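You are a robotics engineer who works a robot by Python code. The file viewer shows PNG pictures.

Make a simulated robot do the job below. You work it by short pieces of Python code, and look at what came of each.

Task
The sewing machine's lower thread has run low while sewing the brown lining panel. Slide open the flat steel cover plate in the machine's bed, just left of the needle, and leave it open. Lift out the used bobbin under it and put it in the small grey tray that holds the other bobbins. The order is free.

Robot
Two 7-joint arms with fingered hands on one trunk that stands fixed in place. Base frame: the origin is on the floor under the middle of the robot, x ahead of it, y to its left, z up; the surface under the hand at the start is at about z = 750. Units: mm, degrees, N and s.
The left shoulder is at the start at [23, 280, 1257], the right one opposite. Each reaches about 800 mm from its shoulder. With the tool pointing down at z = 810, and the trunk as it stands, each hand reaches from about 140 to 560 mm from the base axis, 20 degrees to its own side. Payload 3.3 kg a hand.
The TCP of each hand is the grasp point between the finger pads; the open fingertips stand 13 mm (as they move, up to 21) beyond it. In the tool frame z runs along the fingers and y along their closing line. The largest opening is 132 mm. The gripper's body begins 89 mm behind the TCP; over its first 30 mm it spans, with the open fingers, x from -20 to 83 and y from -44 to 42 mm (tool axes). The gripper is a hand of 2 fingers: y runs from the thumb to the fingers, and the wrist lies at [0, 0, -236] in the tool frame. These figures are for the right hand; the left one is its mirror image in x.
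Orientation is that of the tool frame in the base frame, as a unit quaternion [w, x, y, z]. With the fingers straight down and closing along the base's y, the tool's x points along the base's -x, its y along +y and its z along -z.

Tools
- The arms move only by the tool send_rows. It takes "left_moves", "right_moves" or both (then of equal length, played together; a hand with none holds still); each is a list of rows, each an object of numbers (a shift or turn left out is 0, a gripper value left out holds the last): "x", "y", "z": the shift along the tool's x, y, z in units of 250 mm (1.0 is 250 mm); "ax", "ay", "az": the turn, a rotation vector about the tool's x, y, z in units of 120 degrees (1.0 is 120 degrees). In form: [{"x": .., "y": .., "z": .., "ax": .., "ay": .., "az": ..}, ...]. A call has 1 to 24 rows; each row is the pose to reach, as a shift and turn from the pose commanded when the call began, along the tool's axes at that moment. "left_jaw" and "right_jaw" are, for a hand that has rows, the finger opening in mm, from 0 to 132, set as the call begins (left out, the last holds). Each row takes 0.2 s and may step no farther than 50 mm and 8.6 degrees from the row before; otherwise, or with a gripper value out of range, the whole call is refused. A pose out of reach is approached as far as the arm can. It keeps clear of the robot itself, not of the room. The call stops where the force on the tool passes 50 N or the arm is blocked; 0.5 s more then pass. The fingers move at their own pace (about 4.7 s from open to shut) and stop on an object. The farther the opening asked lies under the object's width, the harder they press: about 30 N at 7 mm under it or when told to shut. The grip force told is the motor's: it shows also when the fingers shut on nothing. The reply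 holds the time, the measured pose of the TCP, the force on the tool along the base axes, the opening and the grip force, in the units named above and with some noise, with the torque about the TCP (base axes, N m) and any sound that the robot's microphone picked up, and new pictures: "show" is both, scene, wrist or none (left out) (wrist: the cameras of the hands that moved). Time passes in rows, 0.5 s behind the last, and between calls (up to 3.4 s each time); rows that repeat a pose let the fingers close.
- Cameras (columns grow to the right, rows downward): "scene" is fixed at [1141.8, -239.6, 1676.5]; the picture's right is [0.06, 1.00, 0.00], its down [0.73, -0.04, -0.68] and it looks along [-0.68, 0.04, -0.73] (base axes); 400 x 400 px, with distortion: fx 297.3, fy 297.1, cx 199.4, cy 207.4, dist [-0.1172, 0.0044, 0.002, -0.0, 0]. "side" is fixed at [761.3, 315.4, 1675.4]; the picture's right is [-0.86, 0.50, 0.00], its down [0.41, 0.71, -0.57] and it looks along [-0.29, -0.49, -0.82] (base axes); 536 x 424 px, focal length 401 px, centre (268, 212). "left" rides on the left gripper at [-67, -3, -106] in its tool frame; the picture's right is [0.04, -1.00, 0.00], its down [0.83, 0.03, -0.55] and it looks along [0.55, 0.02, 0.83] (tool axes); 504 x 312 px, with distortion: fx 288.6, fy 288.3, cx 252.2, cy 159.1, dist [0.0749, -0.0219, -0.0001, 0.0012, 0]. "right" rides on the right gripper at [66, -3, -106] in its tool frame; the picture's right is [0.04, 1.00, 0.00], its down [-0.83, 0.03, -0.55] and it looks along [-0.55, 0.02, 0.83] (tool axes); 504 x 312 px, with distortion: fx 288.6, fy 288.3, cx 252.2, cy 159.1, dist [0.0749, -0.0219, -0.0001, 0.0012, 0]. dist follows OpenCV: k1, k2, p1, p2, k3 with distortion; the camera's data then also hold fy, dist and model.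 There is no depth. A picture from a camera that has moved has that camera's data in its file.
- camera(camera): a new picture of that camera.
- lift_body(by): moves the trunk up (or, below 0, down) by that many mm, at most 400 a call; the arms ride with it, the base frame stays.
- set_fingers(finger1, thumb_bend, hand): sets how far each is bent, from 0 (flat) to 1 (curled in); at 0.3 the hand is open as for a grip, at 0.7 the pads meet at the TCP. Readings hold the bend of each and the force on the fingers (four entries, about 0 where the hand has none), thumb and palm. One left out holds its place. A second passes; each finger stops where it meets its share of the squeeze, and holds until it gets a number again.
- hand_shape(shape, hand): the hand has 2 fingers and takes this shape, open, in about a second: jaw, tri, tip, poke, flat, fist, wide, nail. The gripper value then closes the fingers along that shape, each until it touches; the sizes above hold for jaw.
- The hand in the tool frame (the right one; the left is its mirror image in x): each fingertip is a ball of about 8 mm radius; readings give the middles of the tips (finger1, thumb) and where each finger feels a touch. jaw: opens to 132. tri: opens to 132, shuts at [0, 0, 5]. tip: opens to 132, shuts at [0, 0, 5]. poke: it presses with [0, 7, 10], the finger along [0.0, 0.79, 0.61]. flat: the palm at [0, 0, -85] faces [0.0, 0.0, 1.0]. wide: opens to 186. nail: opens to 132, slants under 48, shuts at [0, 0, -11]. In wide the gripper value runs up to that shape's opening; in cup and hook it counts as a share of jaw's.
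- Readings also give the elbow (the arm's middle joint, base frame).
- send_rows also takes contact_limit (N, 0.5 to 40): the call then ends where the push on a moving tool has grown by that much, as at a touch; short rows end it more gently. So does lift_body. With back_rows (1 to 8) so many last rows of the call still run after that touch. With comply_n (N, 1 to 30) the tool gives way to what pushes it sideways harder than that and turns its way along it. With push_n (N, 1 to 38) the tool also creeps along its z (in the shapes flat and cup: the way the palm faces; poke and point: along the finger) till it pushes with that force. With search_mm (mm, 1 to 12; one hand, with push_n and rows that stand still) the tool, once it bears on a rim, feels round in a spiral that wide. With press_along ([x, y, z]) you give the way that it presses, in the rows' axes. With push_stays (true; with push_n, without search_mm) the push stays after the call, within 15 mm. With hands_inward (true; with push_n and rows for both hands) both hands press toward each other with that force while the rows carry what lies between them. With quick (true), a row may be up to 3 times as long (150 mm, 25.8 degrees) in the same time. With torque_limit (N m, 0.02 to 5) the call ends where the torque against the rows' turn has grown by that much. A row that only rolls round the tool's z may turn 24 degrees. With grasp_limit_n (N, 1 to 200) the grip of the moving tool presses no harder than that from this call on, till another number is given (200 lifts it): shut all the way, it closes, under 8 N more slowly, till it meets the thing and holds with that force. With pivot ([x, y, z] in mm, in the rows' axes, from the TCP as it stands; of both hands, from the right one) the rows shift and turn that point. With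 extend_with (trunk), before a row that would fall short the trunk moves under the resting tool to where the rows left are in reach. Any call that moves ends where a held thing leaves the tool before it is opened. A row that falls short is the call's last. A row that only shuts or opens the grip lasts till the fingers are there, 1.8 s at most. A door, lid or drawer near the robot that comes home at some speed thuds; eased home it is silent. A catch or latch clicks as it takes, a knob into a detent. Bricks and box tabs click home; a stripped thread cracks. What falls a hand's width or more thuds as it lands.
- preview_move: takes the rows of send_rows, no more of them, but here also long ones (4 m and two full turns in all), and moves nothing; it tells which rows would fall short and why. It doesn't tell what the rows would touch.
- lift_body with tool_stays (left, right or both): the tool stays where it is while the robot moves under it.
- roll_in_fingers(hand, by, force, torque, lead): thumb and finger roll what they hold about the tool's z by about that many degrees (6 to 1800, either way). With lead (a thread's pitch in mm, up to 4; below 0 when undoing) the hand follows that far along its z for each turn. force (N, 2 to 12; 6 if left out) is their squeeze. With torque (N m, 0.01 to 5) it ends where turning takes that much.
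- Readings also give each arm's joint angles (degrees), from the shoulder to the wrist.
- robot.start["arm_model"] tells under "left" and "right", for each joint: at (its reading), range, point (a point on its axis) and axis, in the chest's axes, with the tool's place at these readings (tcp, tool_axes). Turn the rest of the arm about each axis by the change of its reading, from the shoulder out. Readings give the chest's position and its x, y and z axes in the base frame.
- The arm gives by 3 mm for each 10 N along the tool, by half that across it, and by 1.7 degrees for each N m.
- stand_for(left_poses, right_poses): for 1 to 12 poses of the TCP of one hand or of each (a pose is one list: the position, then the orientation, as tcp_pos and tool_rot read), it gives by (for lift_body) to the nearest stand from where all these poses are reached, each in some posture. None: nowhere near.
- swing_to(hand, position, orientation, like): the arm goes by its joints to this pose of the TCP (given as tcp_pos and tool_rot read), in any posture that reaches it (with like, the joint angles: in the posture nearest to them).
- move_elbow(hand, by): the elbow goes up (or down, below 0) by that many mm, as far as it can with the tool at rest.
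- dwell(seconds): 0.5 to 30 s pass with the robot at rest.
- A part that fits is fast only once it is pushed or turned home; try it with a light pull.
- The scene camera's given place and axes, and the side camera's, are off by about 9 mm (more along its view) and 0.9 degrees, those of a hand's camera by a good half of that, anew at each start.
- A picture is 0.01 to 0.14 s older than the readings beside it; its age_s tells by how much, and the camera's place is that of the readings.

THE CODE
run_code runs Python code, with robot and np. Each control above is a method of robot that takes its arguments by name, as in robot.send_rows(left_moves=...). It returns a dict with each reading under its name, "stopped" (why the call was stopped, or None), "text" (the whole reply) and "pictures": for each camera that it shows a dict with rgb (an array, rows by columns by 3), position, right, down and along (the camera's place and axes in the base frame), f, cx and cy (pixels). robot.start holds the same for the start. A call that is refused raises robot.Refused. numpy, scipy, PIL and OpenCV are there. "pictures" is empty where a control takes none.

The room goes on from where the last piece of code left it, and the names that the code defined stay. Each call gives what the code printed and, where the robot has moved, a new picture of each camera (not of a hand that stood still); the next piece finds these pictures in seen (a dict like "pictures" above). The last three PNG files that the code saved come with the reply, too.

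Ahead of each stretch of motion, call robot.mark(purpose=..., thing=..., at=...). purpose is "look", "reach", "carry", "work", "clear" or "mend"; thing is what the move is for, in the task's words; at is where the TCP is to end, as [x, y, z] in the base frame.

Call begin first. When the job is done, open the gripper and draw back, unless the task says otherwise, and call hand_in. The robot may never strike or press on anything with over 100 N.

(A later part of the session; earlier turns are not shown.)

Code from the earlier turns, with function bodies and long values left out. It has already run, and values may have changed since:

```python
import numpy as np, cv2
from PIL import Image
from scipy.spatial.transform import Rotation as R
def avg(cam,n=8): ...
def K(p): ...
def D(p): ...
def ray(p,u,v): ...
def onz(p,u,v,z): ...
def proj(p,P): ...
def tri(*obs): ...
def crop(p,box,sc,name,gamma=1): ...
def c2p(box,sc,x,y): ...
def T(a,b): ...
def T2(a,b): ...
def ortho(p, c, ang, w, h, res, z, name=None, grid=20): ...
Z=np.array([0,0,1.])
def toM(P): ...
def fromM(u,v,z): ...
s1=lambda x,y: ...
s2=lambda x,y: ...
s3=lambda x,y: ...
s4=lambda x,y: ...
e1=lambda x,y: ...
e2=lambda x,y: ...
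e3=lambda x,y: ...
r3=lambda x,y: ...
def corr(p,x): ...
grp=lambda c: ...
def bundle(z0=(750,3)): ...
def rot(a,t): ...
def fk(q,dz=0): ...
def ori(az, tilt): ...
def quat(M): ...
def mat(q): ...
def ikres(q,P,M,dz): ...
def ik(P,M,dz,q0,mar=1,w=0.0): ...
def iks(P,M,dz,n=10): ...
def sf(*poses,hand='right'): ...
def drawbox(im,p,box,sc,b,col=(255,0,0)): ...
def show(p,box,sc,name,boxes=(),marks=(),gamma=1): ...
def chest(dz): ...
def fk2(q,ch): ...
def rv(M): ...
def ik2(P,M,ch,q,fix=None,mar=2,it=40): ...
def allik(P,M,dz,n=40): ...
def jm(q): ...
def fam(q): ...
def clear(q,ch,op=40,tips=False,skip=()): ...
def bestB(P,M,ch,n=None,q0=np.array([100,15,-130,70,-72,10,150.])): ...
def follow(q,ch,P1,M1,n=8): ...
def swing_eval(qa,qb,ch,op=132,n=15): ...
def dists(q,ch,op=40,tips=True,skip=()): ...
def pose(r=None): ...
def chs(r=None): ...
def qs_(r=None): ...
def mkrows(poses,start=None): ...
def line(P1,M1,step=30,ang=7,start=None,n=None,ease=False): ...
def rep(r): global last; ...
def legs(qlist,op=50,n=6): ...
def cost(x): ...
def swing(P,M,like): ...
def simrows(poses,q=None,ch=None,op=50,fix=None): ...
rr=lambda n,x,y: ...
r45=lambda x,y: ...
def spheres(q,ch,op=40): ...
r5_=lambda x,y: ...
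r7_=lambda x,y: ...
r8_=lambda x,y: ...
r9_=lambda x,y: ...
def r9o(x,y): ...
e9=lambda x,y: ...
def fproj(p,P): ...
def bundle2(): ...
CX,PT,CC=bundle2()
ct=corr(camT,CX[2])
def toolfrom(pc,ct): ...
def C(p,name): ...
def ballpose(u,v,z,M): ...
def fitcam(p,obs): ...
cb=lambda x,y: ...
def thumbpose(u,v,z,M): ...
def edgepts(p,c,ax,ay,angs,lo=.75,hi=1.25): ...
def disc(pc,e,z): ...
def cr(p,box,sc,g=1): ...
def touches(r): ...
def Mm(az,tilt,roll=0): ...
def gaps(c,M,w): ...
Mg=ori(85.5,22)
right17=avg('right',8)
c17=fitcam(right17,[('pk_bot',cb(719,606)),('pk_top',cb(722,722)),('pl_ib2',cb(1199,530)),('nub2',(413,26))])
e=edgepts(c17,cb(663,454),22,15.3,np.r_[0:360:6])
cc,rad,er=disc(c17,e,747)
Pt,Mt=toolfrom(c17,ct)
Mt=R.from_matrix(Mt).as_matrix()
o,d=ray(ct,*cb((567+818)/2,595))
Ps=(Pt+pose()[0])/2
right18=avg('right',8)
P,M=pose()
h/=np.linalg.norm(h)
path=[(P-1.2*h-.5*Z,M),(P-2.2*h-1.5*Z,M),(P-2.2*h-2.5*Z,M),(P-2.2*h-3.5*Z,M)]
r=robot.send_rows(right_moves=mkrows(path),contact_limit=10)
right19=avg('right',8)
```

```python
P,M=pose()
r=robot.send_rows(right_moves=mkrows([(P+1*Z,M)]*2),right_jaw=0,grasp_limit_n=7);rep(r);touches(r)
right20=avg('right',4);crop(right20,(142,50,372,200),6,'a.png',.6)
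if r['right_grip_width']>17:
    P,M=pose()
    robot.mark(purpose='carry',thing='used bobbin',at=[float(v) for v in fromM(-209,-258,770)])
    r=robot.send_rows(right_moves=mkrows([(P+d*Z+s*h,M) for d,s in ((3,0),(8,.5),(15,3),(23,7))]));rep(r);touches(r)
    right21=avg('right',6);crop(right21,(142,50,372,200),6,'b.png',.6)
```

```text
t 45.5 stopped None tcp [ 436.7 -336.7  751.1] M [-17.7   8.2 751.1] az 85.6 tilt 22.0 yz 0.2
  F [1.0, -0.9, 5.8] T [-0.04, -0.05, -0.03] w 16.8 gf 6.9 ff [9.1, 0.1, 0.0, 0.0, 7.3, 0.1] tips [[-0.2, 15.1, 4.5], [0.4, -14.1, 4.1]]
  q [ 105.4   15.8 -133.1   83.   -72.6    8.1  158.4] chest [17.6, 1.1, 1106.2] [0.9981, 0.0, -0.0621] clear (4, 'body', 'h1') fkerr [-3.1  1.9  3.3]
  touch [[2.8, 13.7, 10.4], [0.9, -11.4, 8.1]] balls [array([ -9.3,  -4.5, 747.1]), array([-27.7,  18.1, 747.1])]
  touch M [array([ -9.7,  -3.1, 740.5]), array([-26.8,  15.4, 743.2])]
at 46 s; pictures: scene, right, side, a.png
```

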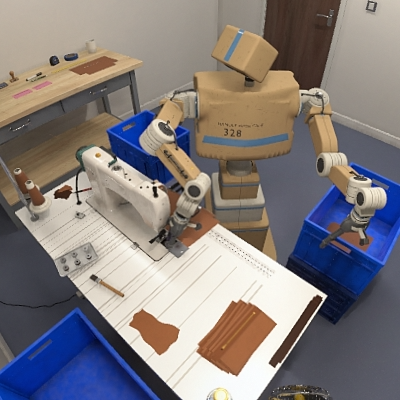

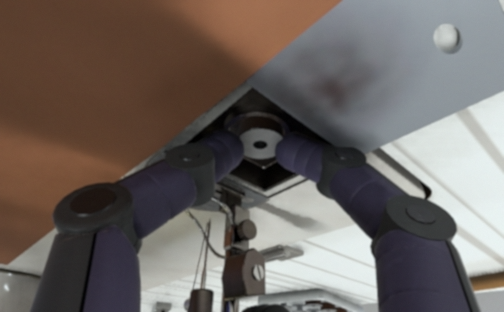

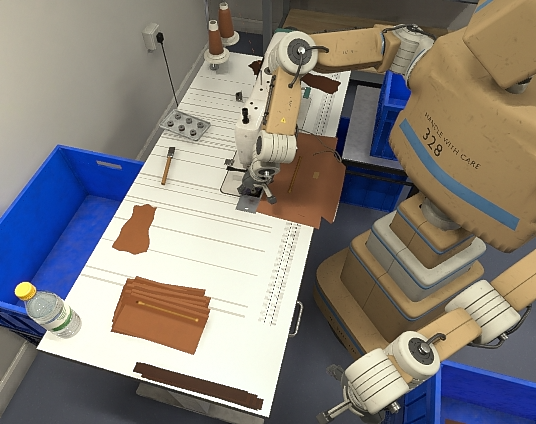

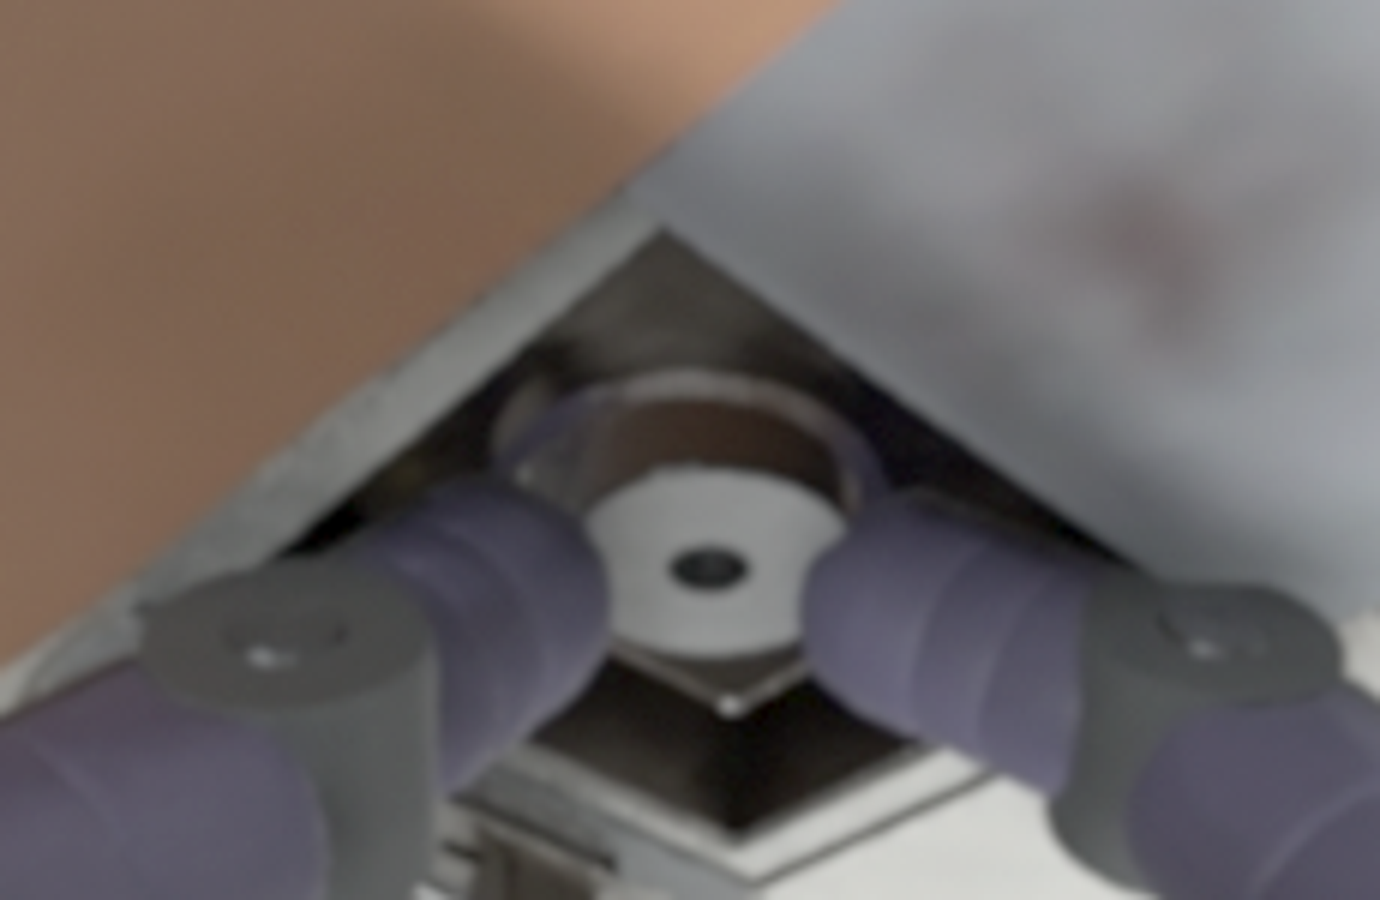

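```python
P,M=pose()
robot.mark(purpose='carry',thing='used bobbin',at=[float(v) for v in fromM(-209,-258,770)])
r=robot.send_rows(right_moves=mkrows([(P+d*Z+s*h,M) for d,s in ((1,0),(3.5,0),(7,0.3),(11,1.5))]),grasp_limit_n=4);rep(r);touches(r)
right21=avg('right',6);crop(right21,(142,50,372,200),6,'b.png',.6)
```

```text
t 46.9 stopped stopped in row 4 (right hand): the held thing left the tool; the commanded pose is now the measured one tcp [ 435.1 -335.8  760.4] M [-18.2  10.  760.4] az 85.5 tilt 22.0 yz 0.2
  F [-0.3, 0.4, -0.3] T [-0.02, -0.01, 0.01] w 7.4 gf 0.1 ff [0.0, 0.0, 0.0, 0.0, 0.0, 0.1] tips [[0.7, 10.7, 4.9], [-0.1, -11.2, 3.6]]
  q [ 106.6   16.1 -132.4   84.1  -73.7    8.7  158.6] chest [17.9, 0.7, 1106.2] [0.9981, 0.0, -0.0624] clear (3, 'body', 'h2') fkerr [-2.7  2.1  2.9]
  touch None balls [array([-12.1,   1.1, 755.6]), array([-26.5,  17.5, 757.1])]
at 47 s; pictures: scene, right, side, b.png
```

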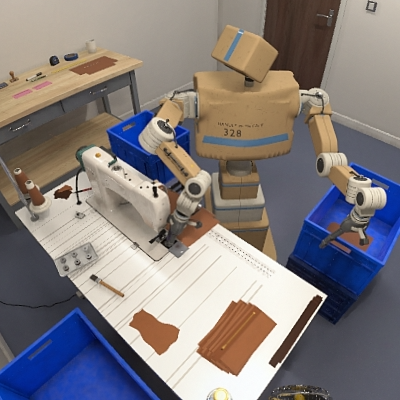

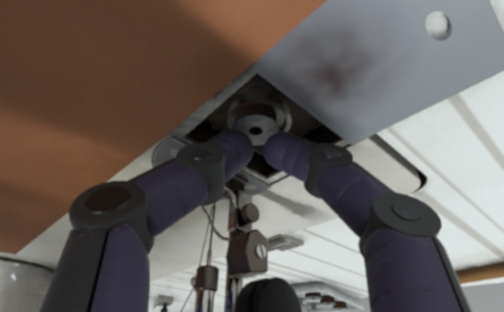

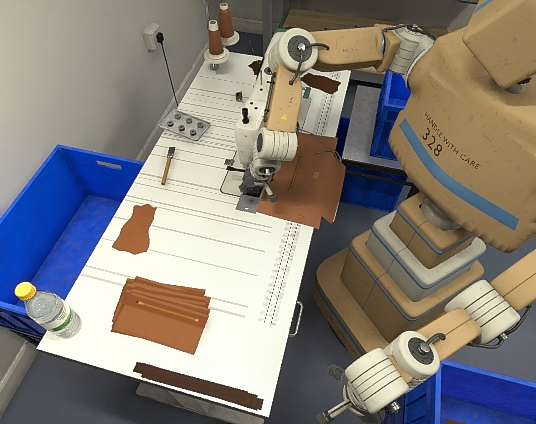

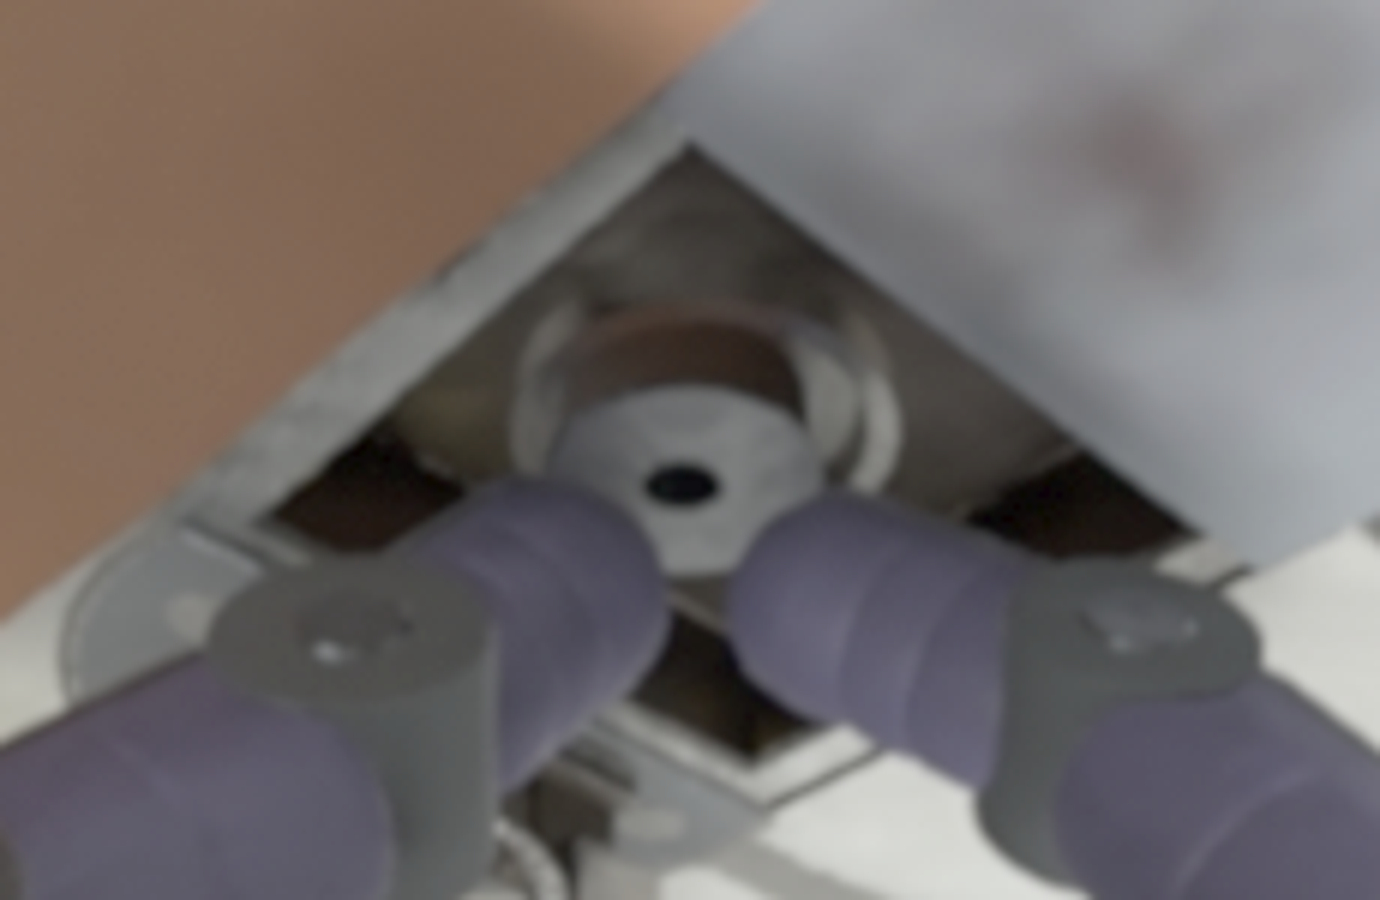

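```python
PT['pk_near']=onz(c17,*cb(659,116),752.5)
def fit3(p,bot,top,near,nub): return fitcam(p,[(n,x) for n,x in [('pk_bot',bot and cb(*bot)),('pk_top',cb(*top)),('pk_near',cb(*near)),('nub2',nub)] if x])
c18=fit3(right18,(734,717),(737,850),(674,243),(441.5,45))
c19=fit3(right19,(745,716),(748,853),(686,229),None)
c20=fit3(right20,(731,711),(735,846),(663,224),(447,38))
c21=fit3(right21,None,(752,768),(691,140),(438,25))
for nm,pc,c,angs in [('r17',c17,cb(663,454),np.r_[0:360:6]),('r18',c18,cb(679,579),np.r_[40:140:5,265:335:5]),('r19',c19,cb(695,574),np.r_[40:140:5,265:335:5]),('r20',c20,cb(709,561),np.r_[55:125:5,270:330:5]),('r21',c21,cb(683,480),np.r_[75:95:4,215:345:5])]:
    k=1 if nm!='r17' else .91
    e=edgepts(pc,c,24.3*k,15.8,angs);Pt,Mt=toolfrom(pc,ct);cc,rad,er=disc(pc,e,747)
    print(nm,'bobbin',toM(cc),round(rad,2),'in tool',(Mt.T@(cc-Pt)).round(1),'tcp',toM(Pt))
Image.fromarray(np.vstack([cr(right19,(200,105,320,175),10,.5),cr(right20,(200,105,320,175),10,.5)])).save('a.png')
crop(right21,(200,85,320,175),10,'b.png',.5)
```

```text
corr [1.61 0.3  0.88 0.01 0.06 0.01] res [ 0.3  1.2  0.1 -1.6 -0.   0.1  0.   0.1]
corr [ 1.48 -0.44  0.5   0.01  0.02  0.01] res [-0.2  1.5 -0.  -1.6  0.4  0. ]
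corr [ 0.29 -0.45  0.73 -0.   -0.    0.02] res [ 0.2  1.4 -0.2 -1.2  0.2 -0.3 -0.1  0.1]
corr [-0.27  0.02  0.55  0.04 -0.07  0.07] res [-0.9 -0.6  0.3 -0.1  0.2  0.4]
r17 bobbin [-18.3   8.7 747. ] 10.74 in tool [ 1.6 -2.7 22.3] tcp [-11.5  11.  768.3]
r18 bobbin [-18.4   8.1 747. ] 10.8 in tool [-0.9 -1.3  6.6] tcp [-15.1   9.2 752.8]
r19 bobbin [-17.9   8.1 747. ] 10.81 in tool [ 1.3 -0.4  3.8] tcp [-17.6   8.  751. ]
r20 bobbin [-15.7   6.9 747. ] 10.75 in tool [2.3 0.9 4. ] tcp [-16.7   7.1 751.6]
r21 bobbin [-17.4   9.6 747. ] 10.65 in tool [ 4.4 -0.8 12.4] tcp [-16.5   9.3 760.1]
at 47 s; pictures: a.png, b.png
```

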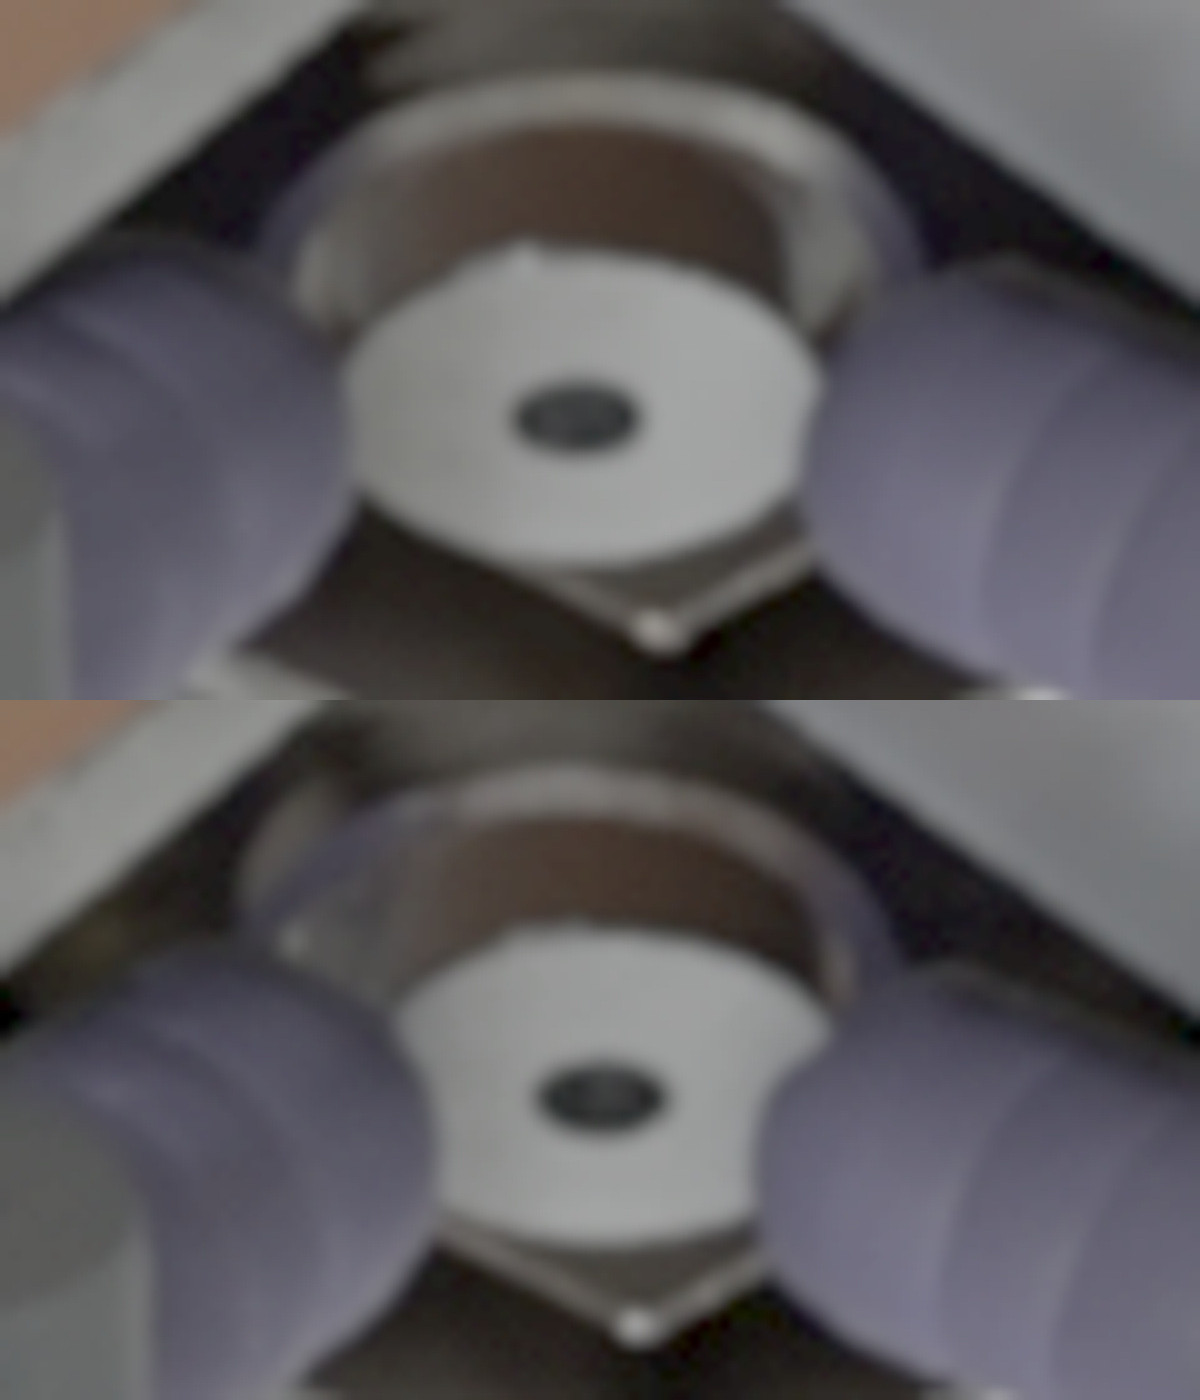

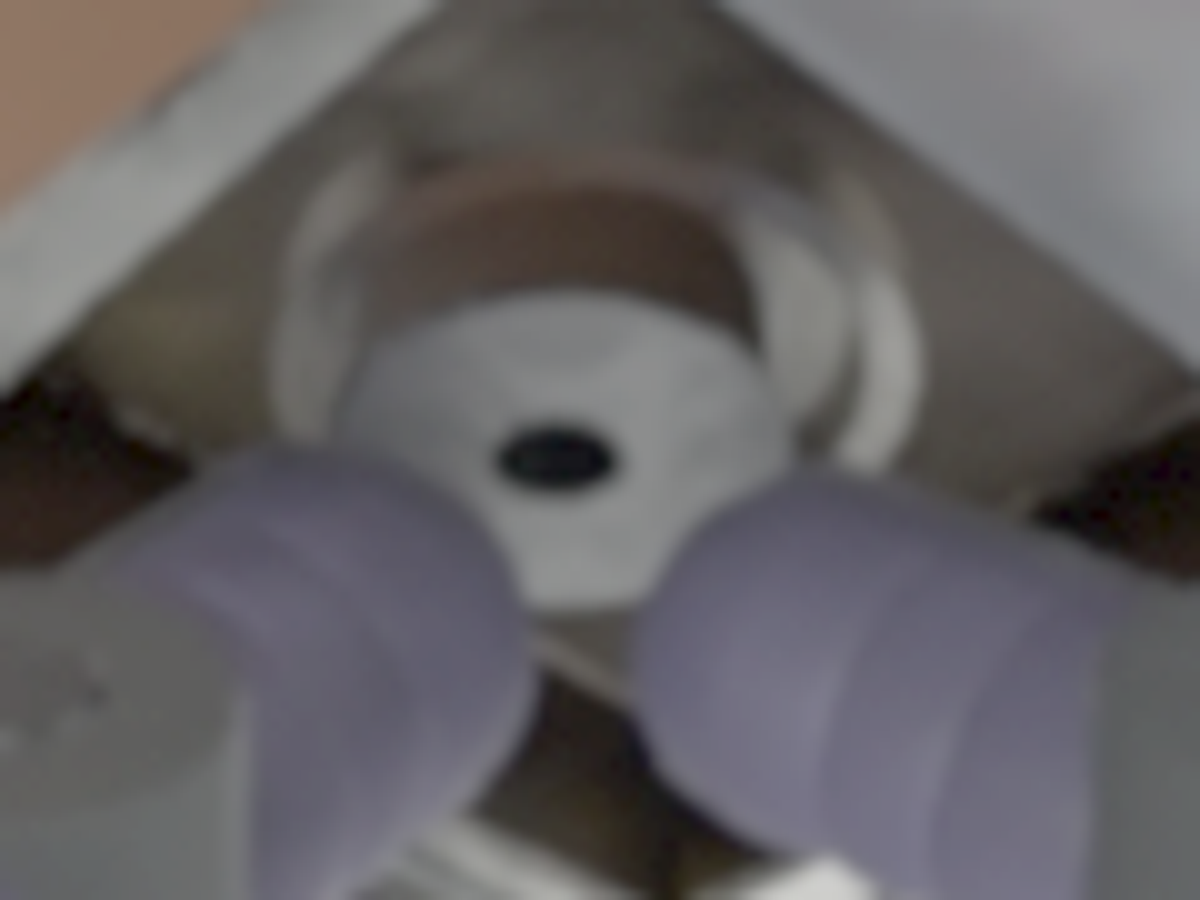

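```python
Pt,Mt=toolfrom(c21,ct);Mt=R.from_matrix(Mt).as_matrix()
path=[(fromM(u,v,z),Mg) for u,v,z in [(-16.8,9.2,760),(-17,9.1,759.6),(-17.2,9,758.6),(-17.3,8.9,757),(-17.3,8.9,755),(-17.3,8.9,753),(-17.4,8.7,751.3),(-17.5,8.5,750),(-17.5,8.5,748.8)]]
robot.mark(purpose='mend',thing='used bobbin',at=[float(v) for v in fromM(-17.5,8.5,751)])
r=robot.send_rows(right_moves=mkrows(path,start=(Pt,Mt)),right_jaw=20,grasp_limit_n=1.5,contact_limit=14);rep(r);touches(r)
right22=avg('right',6)
r=robot.send_rows(right_moves=[{}]*2,right_jaw=0,grasp_limit_n=1.5);rep(r);touches(r)
right23=avg('right',6)
Image.fromarray(np.vstack([cr(right22,(200,105,320,175),10,.5),cr(right23,(200,105,320,175),10,.5)])).save('a.png')
```

```text
t 49.3 stopped None tcp [ 436.  -336.7  751.8] M [-18.2   8.7 751.8] az 85.3 tilt 21.9 yz 0.5
  F [0.6, -0.9, 6.5] T [-0.02, -0.15, 0.01] w 20.2 gf 0.0 ff [6.0, 0.1, 0.0, 0.0, 1.3, 0.0] tips [[0.0, 17.3, 5.3], [-0.2, -16.9, 4.2]]
  q [ 105.2   15.9 -132.6   83.   -73.     7.8  158.4] chest [17.4, 1.0, 1106.3] [0.9981, 0.0, -0.0619] clear (4, 'body', 'h1') fkerr [-2.8  2.6  2.7]
  touch [[2.9, 22.1, 6.4], [5.2, -22.9, 5.9]] balls [array([ -8.4,  -5.8, 747. ]), array([-30.5,  20.4, 747.8])]
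  touch M [array([ -3.6,  -8. , 745. ]), array([-31. ,  27.8, 744.2])]
t 50.2 stopped None tcp [ 436.4 -336.5  752. ] M [-17.7   8.6 752. ] az 85.4 tilt 21.9 yz 0.5
  F [0.9, -1.2, 8.0] T [-0.01, -0.04, 0.02] w 16.5 gf 1.5 ff [6.2, 0.1, 0.1, 0.0, 3.5, 0.1] tips [[-0.3, 16.0, 5.0], [-0.1, -15.5, 4.2]]
  q [ 105.3   15.9 -132.6   83.   -73.     7.8  158.4] chest [17.5, 1.0, 1106.3] [0.9981, 0.0, -0.062] clear (4, 'body', 'h1') fkerr [-2.5  2.4  3.2]
  touch [[3.3, 15.7, 7.8], [1.7, -13.2, 9.7]] balls [array([ -9. ,  -5. , 747.6]), array([-29.1,  19.2, 748. ])]
  touch M [array([ -7.4,  -3.3, 743.7]), array([-27.8,  17.2, 742.3])]
at 50 s; pictures: scene, right, side, a.png
```

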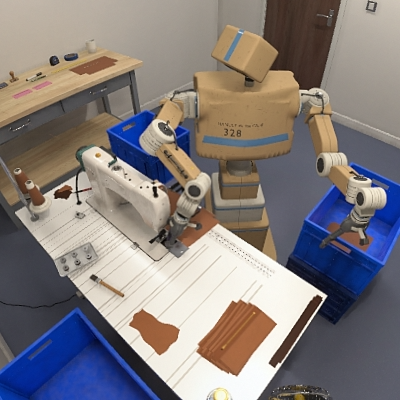

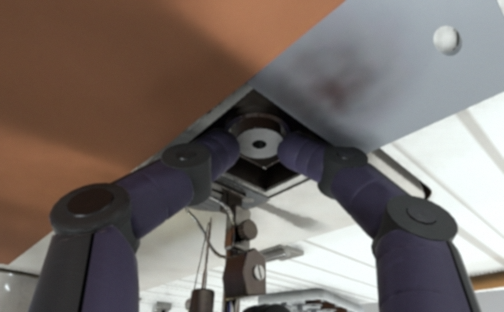

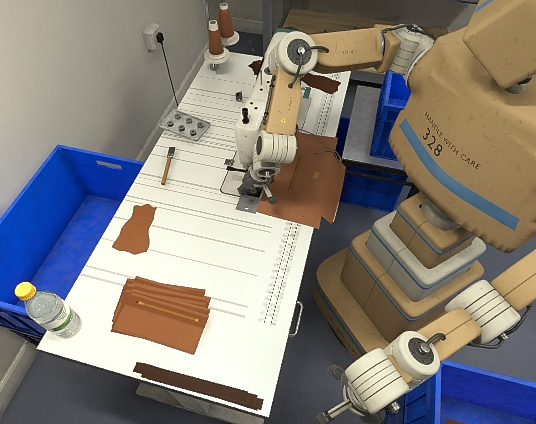

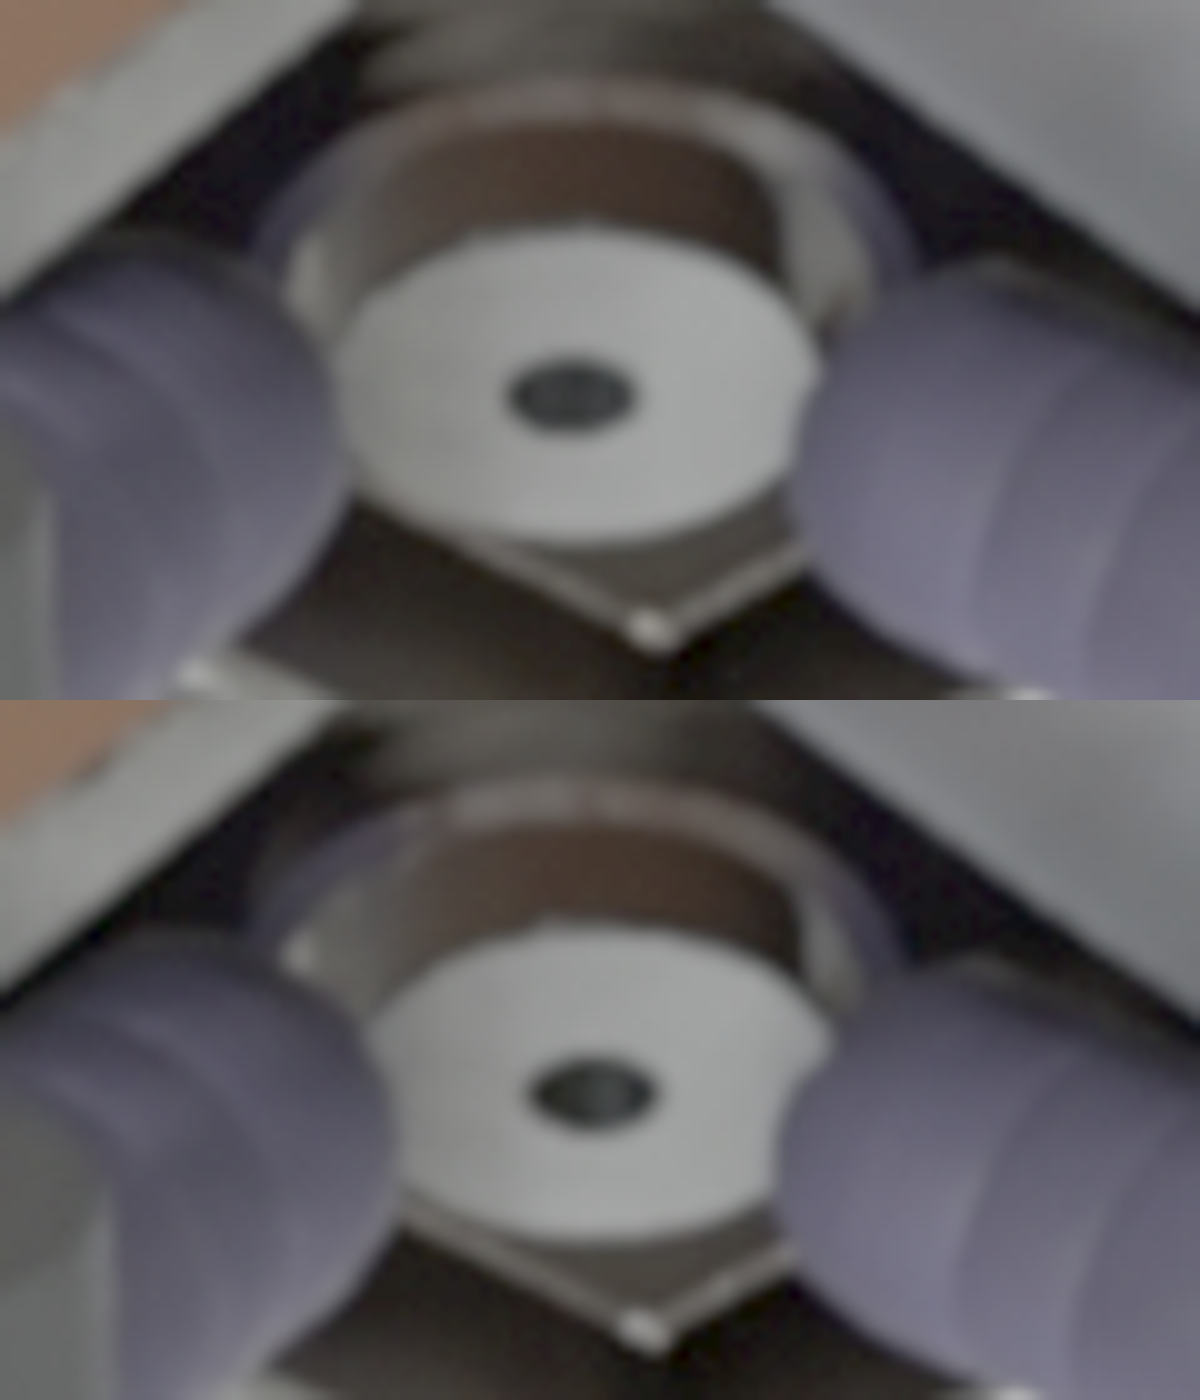

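```python
P,M=pose()
robot.mark(purpose='carry',thing='used bobbin',at=[float(v) for v in fromM(-209,-258,770)])
r=robot.send_rows(right_moves=mkrows([(P+d*Z,M) for d in (1.6,3.2,4.8)]),show='wrist');rep(r);touches(r)
right24=r['pictures']['right'];right25=avg('right',6)
Image.fromarray(np.vstack([cr(right24,(200,105,320,175),10,.5),cr(right25,(200,105,320,175),10,.5)])).save('a.png')
```

```text
t 51.3 stopped None tcp [ 434.7 -336.7  753.1] M [-19.1   9.6 753.1] az 85.6 tilt 22.0 yz 0.2
  F [0.8, -0.7, 0.3] T [-0.04, 0.0, -0.02] w 15.4 gf 1.9 ff [1.4, 0.1, 0.1, 0.1, 0.9, 0.0] tips [[-0.2, 17.0, 5.1], [0.6, -15.7, 5.2]]
  q [ 105.6   16.2 -132.4   83.6  -73.2    7.9  158.5] chest [16.0, 0.7, 1105.8] [0.998, 0.0, -0.0625] clear (4, 'wrist', 'h3') fkerr [-4.1  2.5  3. ]
  touch [[3.5, 12.0, 9.9], [1.3, -8.8, 6.8]] balls [array([ -9.6,  -4.7, 748.5]), array([-30.4,  20.6, 748. ])]
  touch M [array([-11.6,   0.2, 742.6]), array([-25.8,  15.4, 746.3])]
at 51 s; pictures: scene, side, a.png
```

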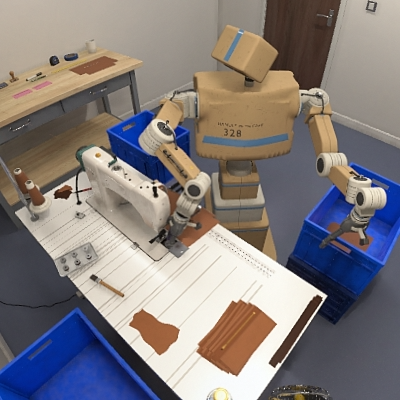

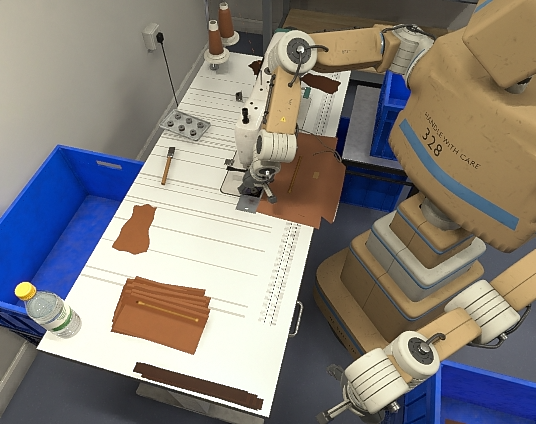

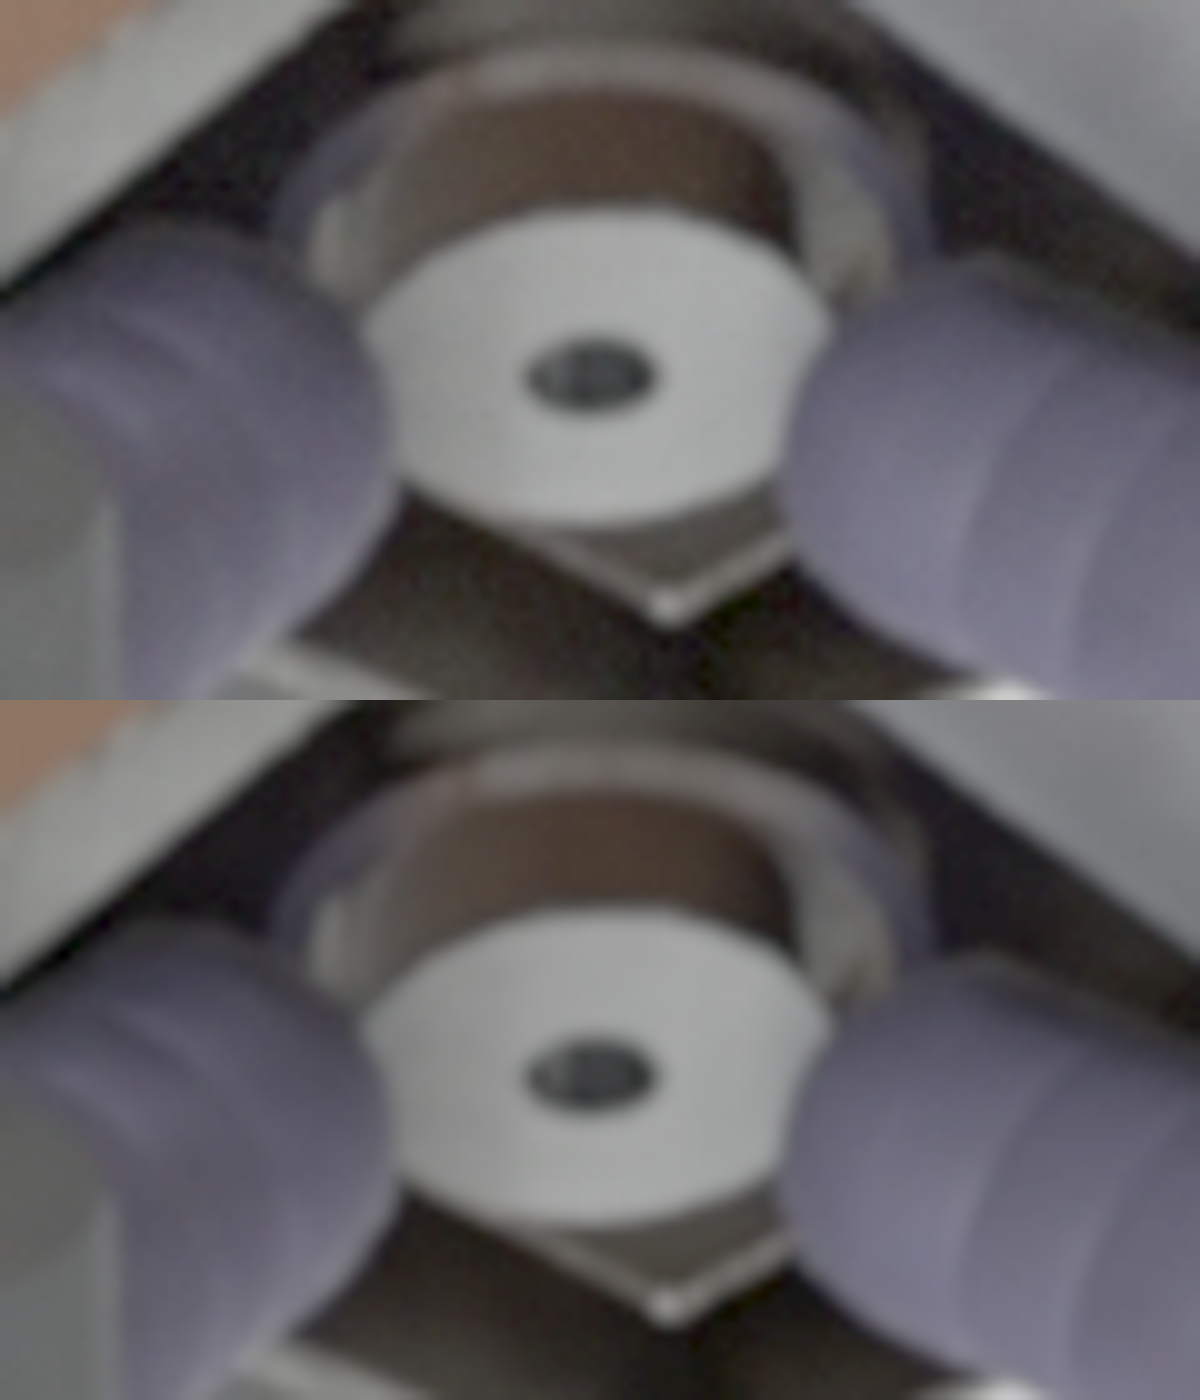

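```python
P,M=pose()
r=robot.send_rows(right_moves=mkrows([(P+d*Z,M) for d in (1.5,3,4.5)]),show='wrist');rep(r);touches(r)
right26=r['pictures']['right'];right27=avg('right',6)
Image.fromarray(np.vstack([cr(right26,(200,100,320,170),10,.5),cr(right27,(200,100,320,170),10,.5)])).save('a.png')
```

```text
t 52.5 stopped stopped in row 3 (right hand): the held thing left the tool; the commanded pose is now the measured one tcp [ 434.1 -336.7  757.3] M [-19.5  10.  757.3] az 85.6 tilt 22.0 yz 0.2
  F [0.1, 0.0, 1.0] T [-0.01, -0.05, -0.03] w 7.5 gf 0.1 ff [1.2, 0.0, 0.1, 0.0, 0.0, 0.0] tips [[0.4, 11.7, 5.4], [0.2, -12.2, 4.6]]
  q [ 106.2   16.5 -132.2   84.2  -73.7    8.1  158.5] chest [15.9, 0.7, 1105.8] [0.9981, 0.0, -0.0624] clear (2, 'wrist', 'h3') fkerr [-4.4  1.4  3.2]
  touch [[2.9, 9.1, 11.9], None] balls [array([-13.1,   0.1, 752.2]), array([-28.6,  18.3, 752.9])]
  touch M [array([-14.9,   2. , 745.2]), None]
at 52 s; pictures: scene, right, side, a.png
```

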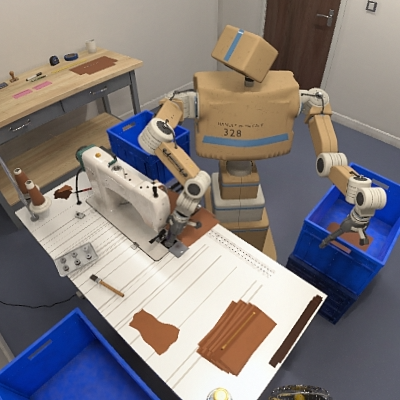

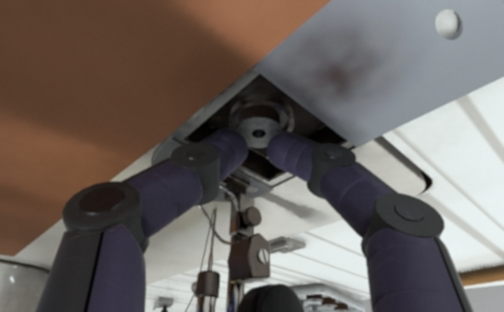

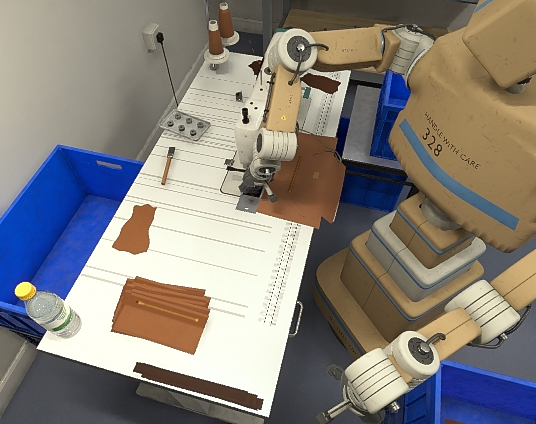

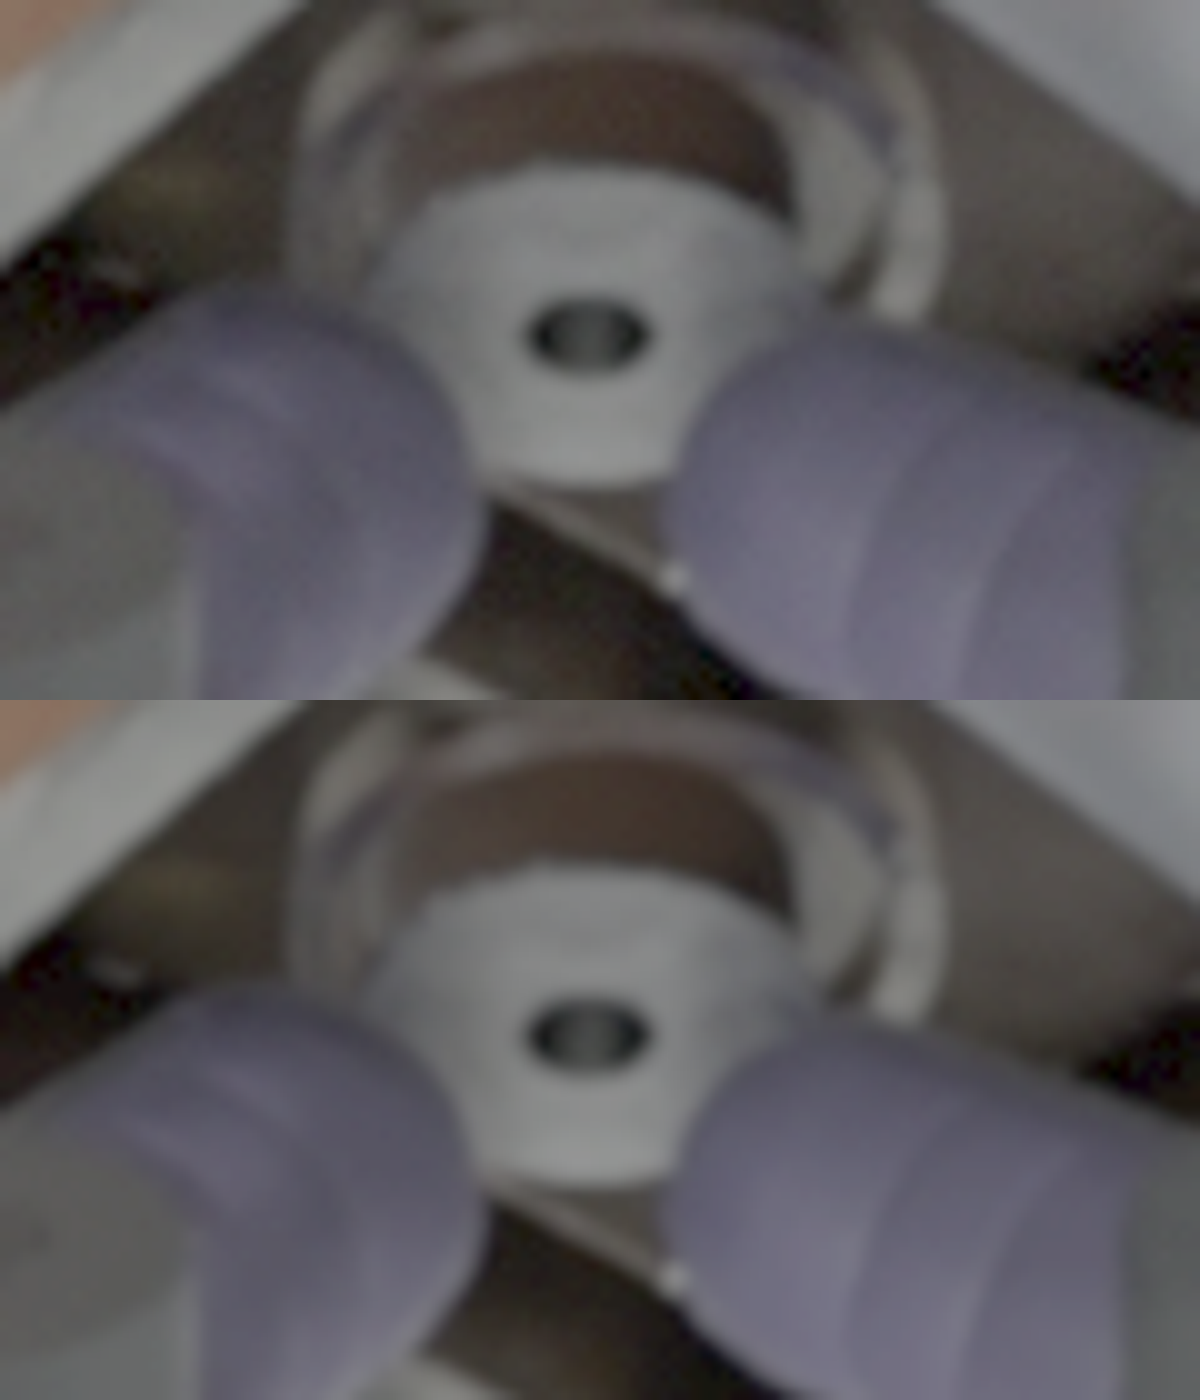

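```python
P,M=pose()
path=[(P+5*Z+2*h,M)]+line(fromM(-6,20,785),Mg,n=3,start=(P+5*Z+2*h,M))
sim=simrows(path,op=8);print([s_[0] for s_ in sim],clear(sim[-1][2],chs(),132,True))
robot.mark(purpose='mend',thing='used bobbin',at=[float(v) for v in fromM(-6,20,785)])
r=robot.send_rows(right_moves=mkrows(path));rep(r)
r=robot.hand_shape(shape='nail',hand='right');rep(r)
r=robot.send_rows(right_moves=[{}]*2,right_jaw=27,grasp_limit_n=200);rep(r);print(r['text'][r['text'].find('right_tcp'):])
right28=avg('right',8);scene28=avg('scene',8)
crop(right28,(52,60,452,300),4,'a.png',.6)
crop(scene28,(125,170,225,270),10,'c.png',.8)
```

```text
[(-4, 'tip', 'table'), (3, 'tip', 'table'), (8, 'body', 'h2'), (13, 'body', 'h2')] (12, 'body', 'h3')
t 53.8 stopped None tcp [ 436.9 -318.8  785.2] M [ -4.9  20.7 785.2] az 85.5 tilt 21.9 yz 0.2
  F [0.3, -0.8, 0.7] T [0.02, -0.01, -0.05] w 0.5 gf 1.0 ff [0.1, 0.0, 0.0, 0.0, 0.1, 0.1] tips [[0.0, 7.1, 5.2], [0.1, -8.8, 4.0]]
  q [ 109.1   14.7 -129.7   84.7  -77.1   11.   159.2] chest [15.8, 0.9, 1105.8] [0.9981, 0.0, -0.0624] clear (16, 'body', 'h3') fkerr [-5.3  1.5  2.5]
t 54.7 stopped None tcp [ 437.3 -319.1  785.3] M [ -4.8  20.2 785.3] az 85.6 tilt 22.0 yz 0.2
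  F [0.7, 0.3, -0.9] T [0.01, 0.0, 0.0] w 120.8 gf 0.0 ff [0.0, 0.1, 0.0, 0.1, 0.0, 0.0] tips [[-0.2, 68.7, 6.5], [-0.2, -70.7, 6.0]]
  q [ 109.2   14.7 -129.8   84.6  -77.1   11.1  159.1] chest [15.9, 0.8, 1105.8] [0.9981, 0.0, -0.0624] clear (15, 'body', 'h3') fkerr [-5.2  1.1  3.1]
t 57.5 stopped None tcp [ 437.3 -319.1  785.2] M [ -4.8  20.2 785.2] az 85.6 tilt 22.0 yz 0.2
  F [-0.9, -1.1, 0.1] T [0.01, 0.02, -0.01] w 25.5 gf 0.1 ff [0.1, 0.1, 0.0, 0.0, 0.0, 0.1] tips [[0.2, 21.3, -10.8], [0.8, -22.1, -10.6]]
  q [ 109.2   14.7 -129.8   84.6  -77.1   11.1  159.1] chest [15.9, 0.8, 1105.8] [0.9981, 0.0, -0.0624] clear (15, 'body', 'h3') fkerr [-5.2  1.1  3.2]
right_tcp_pos: [437.3, -319.1, 785.2]
right_tool_rot: [0.131, 0.72, 0.667, -0.139]
right_wrist_force: [-0.9, -1.1, 0.1]
right_mean force: [-0.03, -0.08, 0.18]
right_torque: [0.01, 0.02, -0.01]
right_grip_width: 25.5
right_gripper_force: 0.1
right_shape: nail
right_bend: [0.68, 0.51]
right_finger forces: [0.1, 0.1, 0.0, 0.0, 0.0, 0.1]
right_fingertips: [[0.2, 21.3, -10.8], [0.8, -22.1, -10.6]]
right_joint angles: [109.2, 14.7, -129.8, 84.6, -77.1, 11.1, 159.1]
right_elbow: [312.4, -332.0, 1166.2]
right joints allow a turn about the tool's z of: [10.0, -330.0]
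trunk travel left (down, up): [-388.0, 373.0]
chest position: [15.9, 0.8, 1105.8]
chest axes: [[0.9981, 0.0, -0.0624], [0.0, 1.0, 0.0001], [0.0624, -0.0001, 0.9981]]
at 58 s; pictures: scene, right, side, a.png, c.png
```

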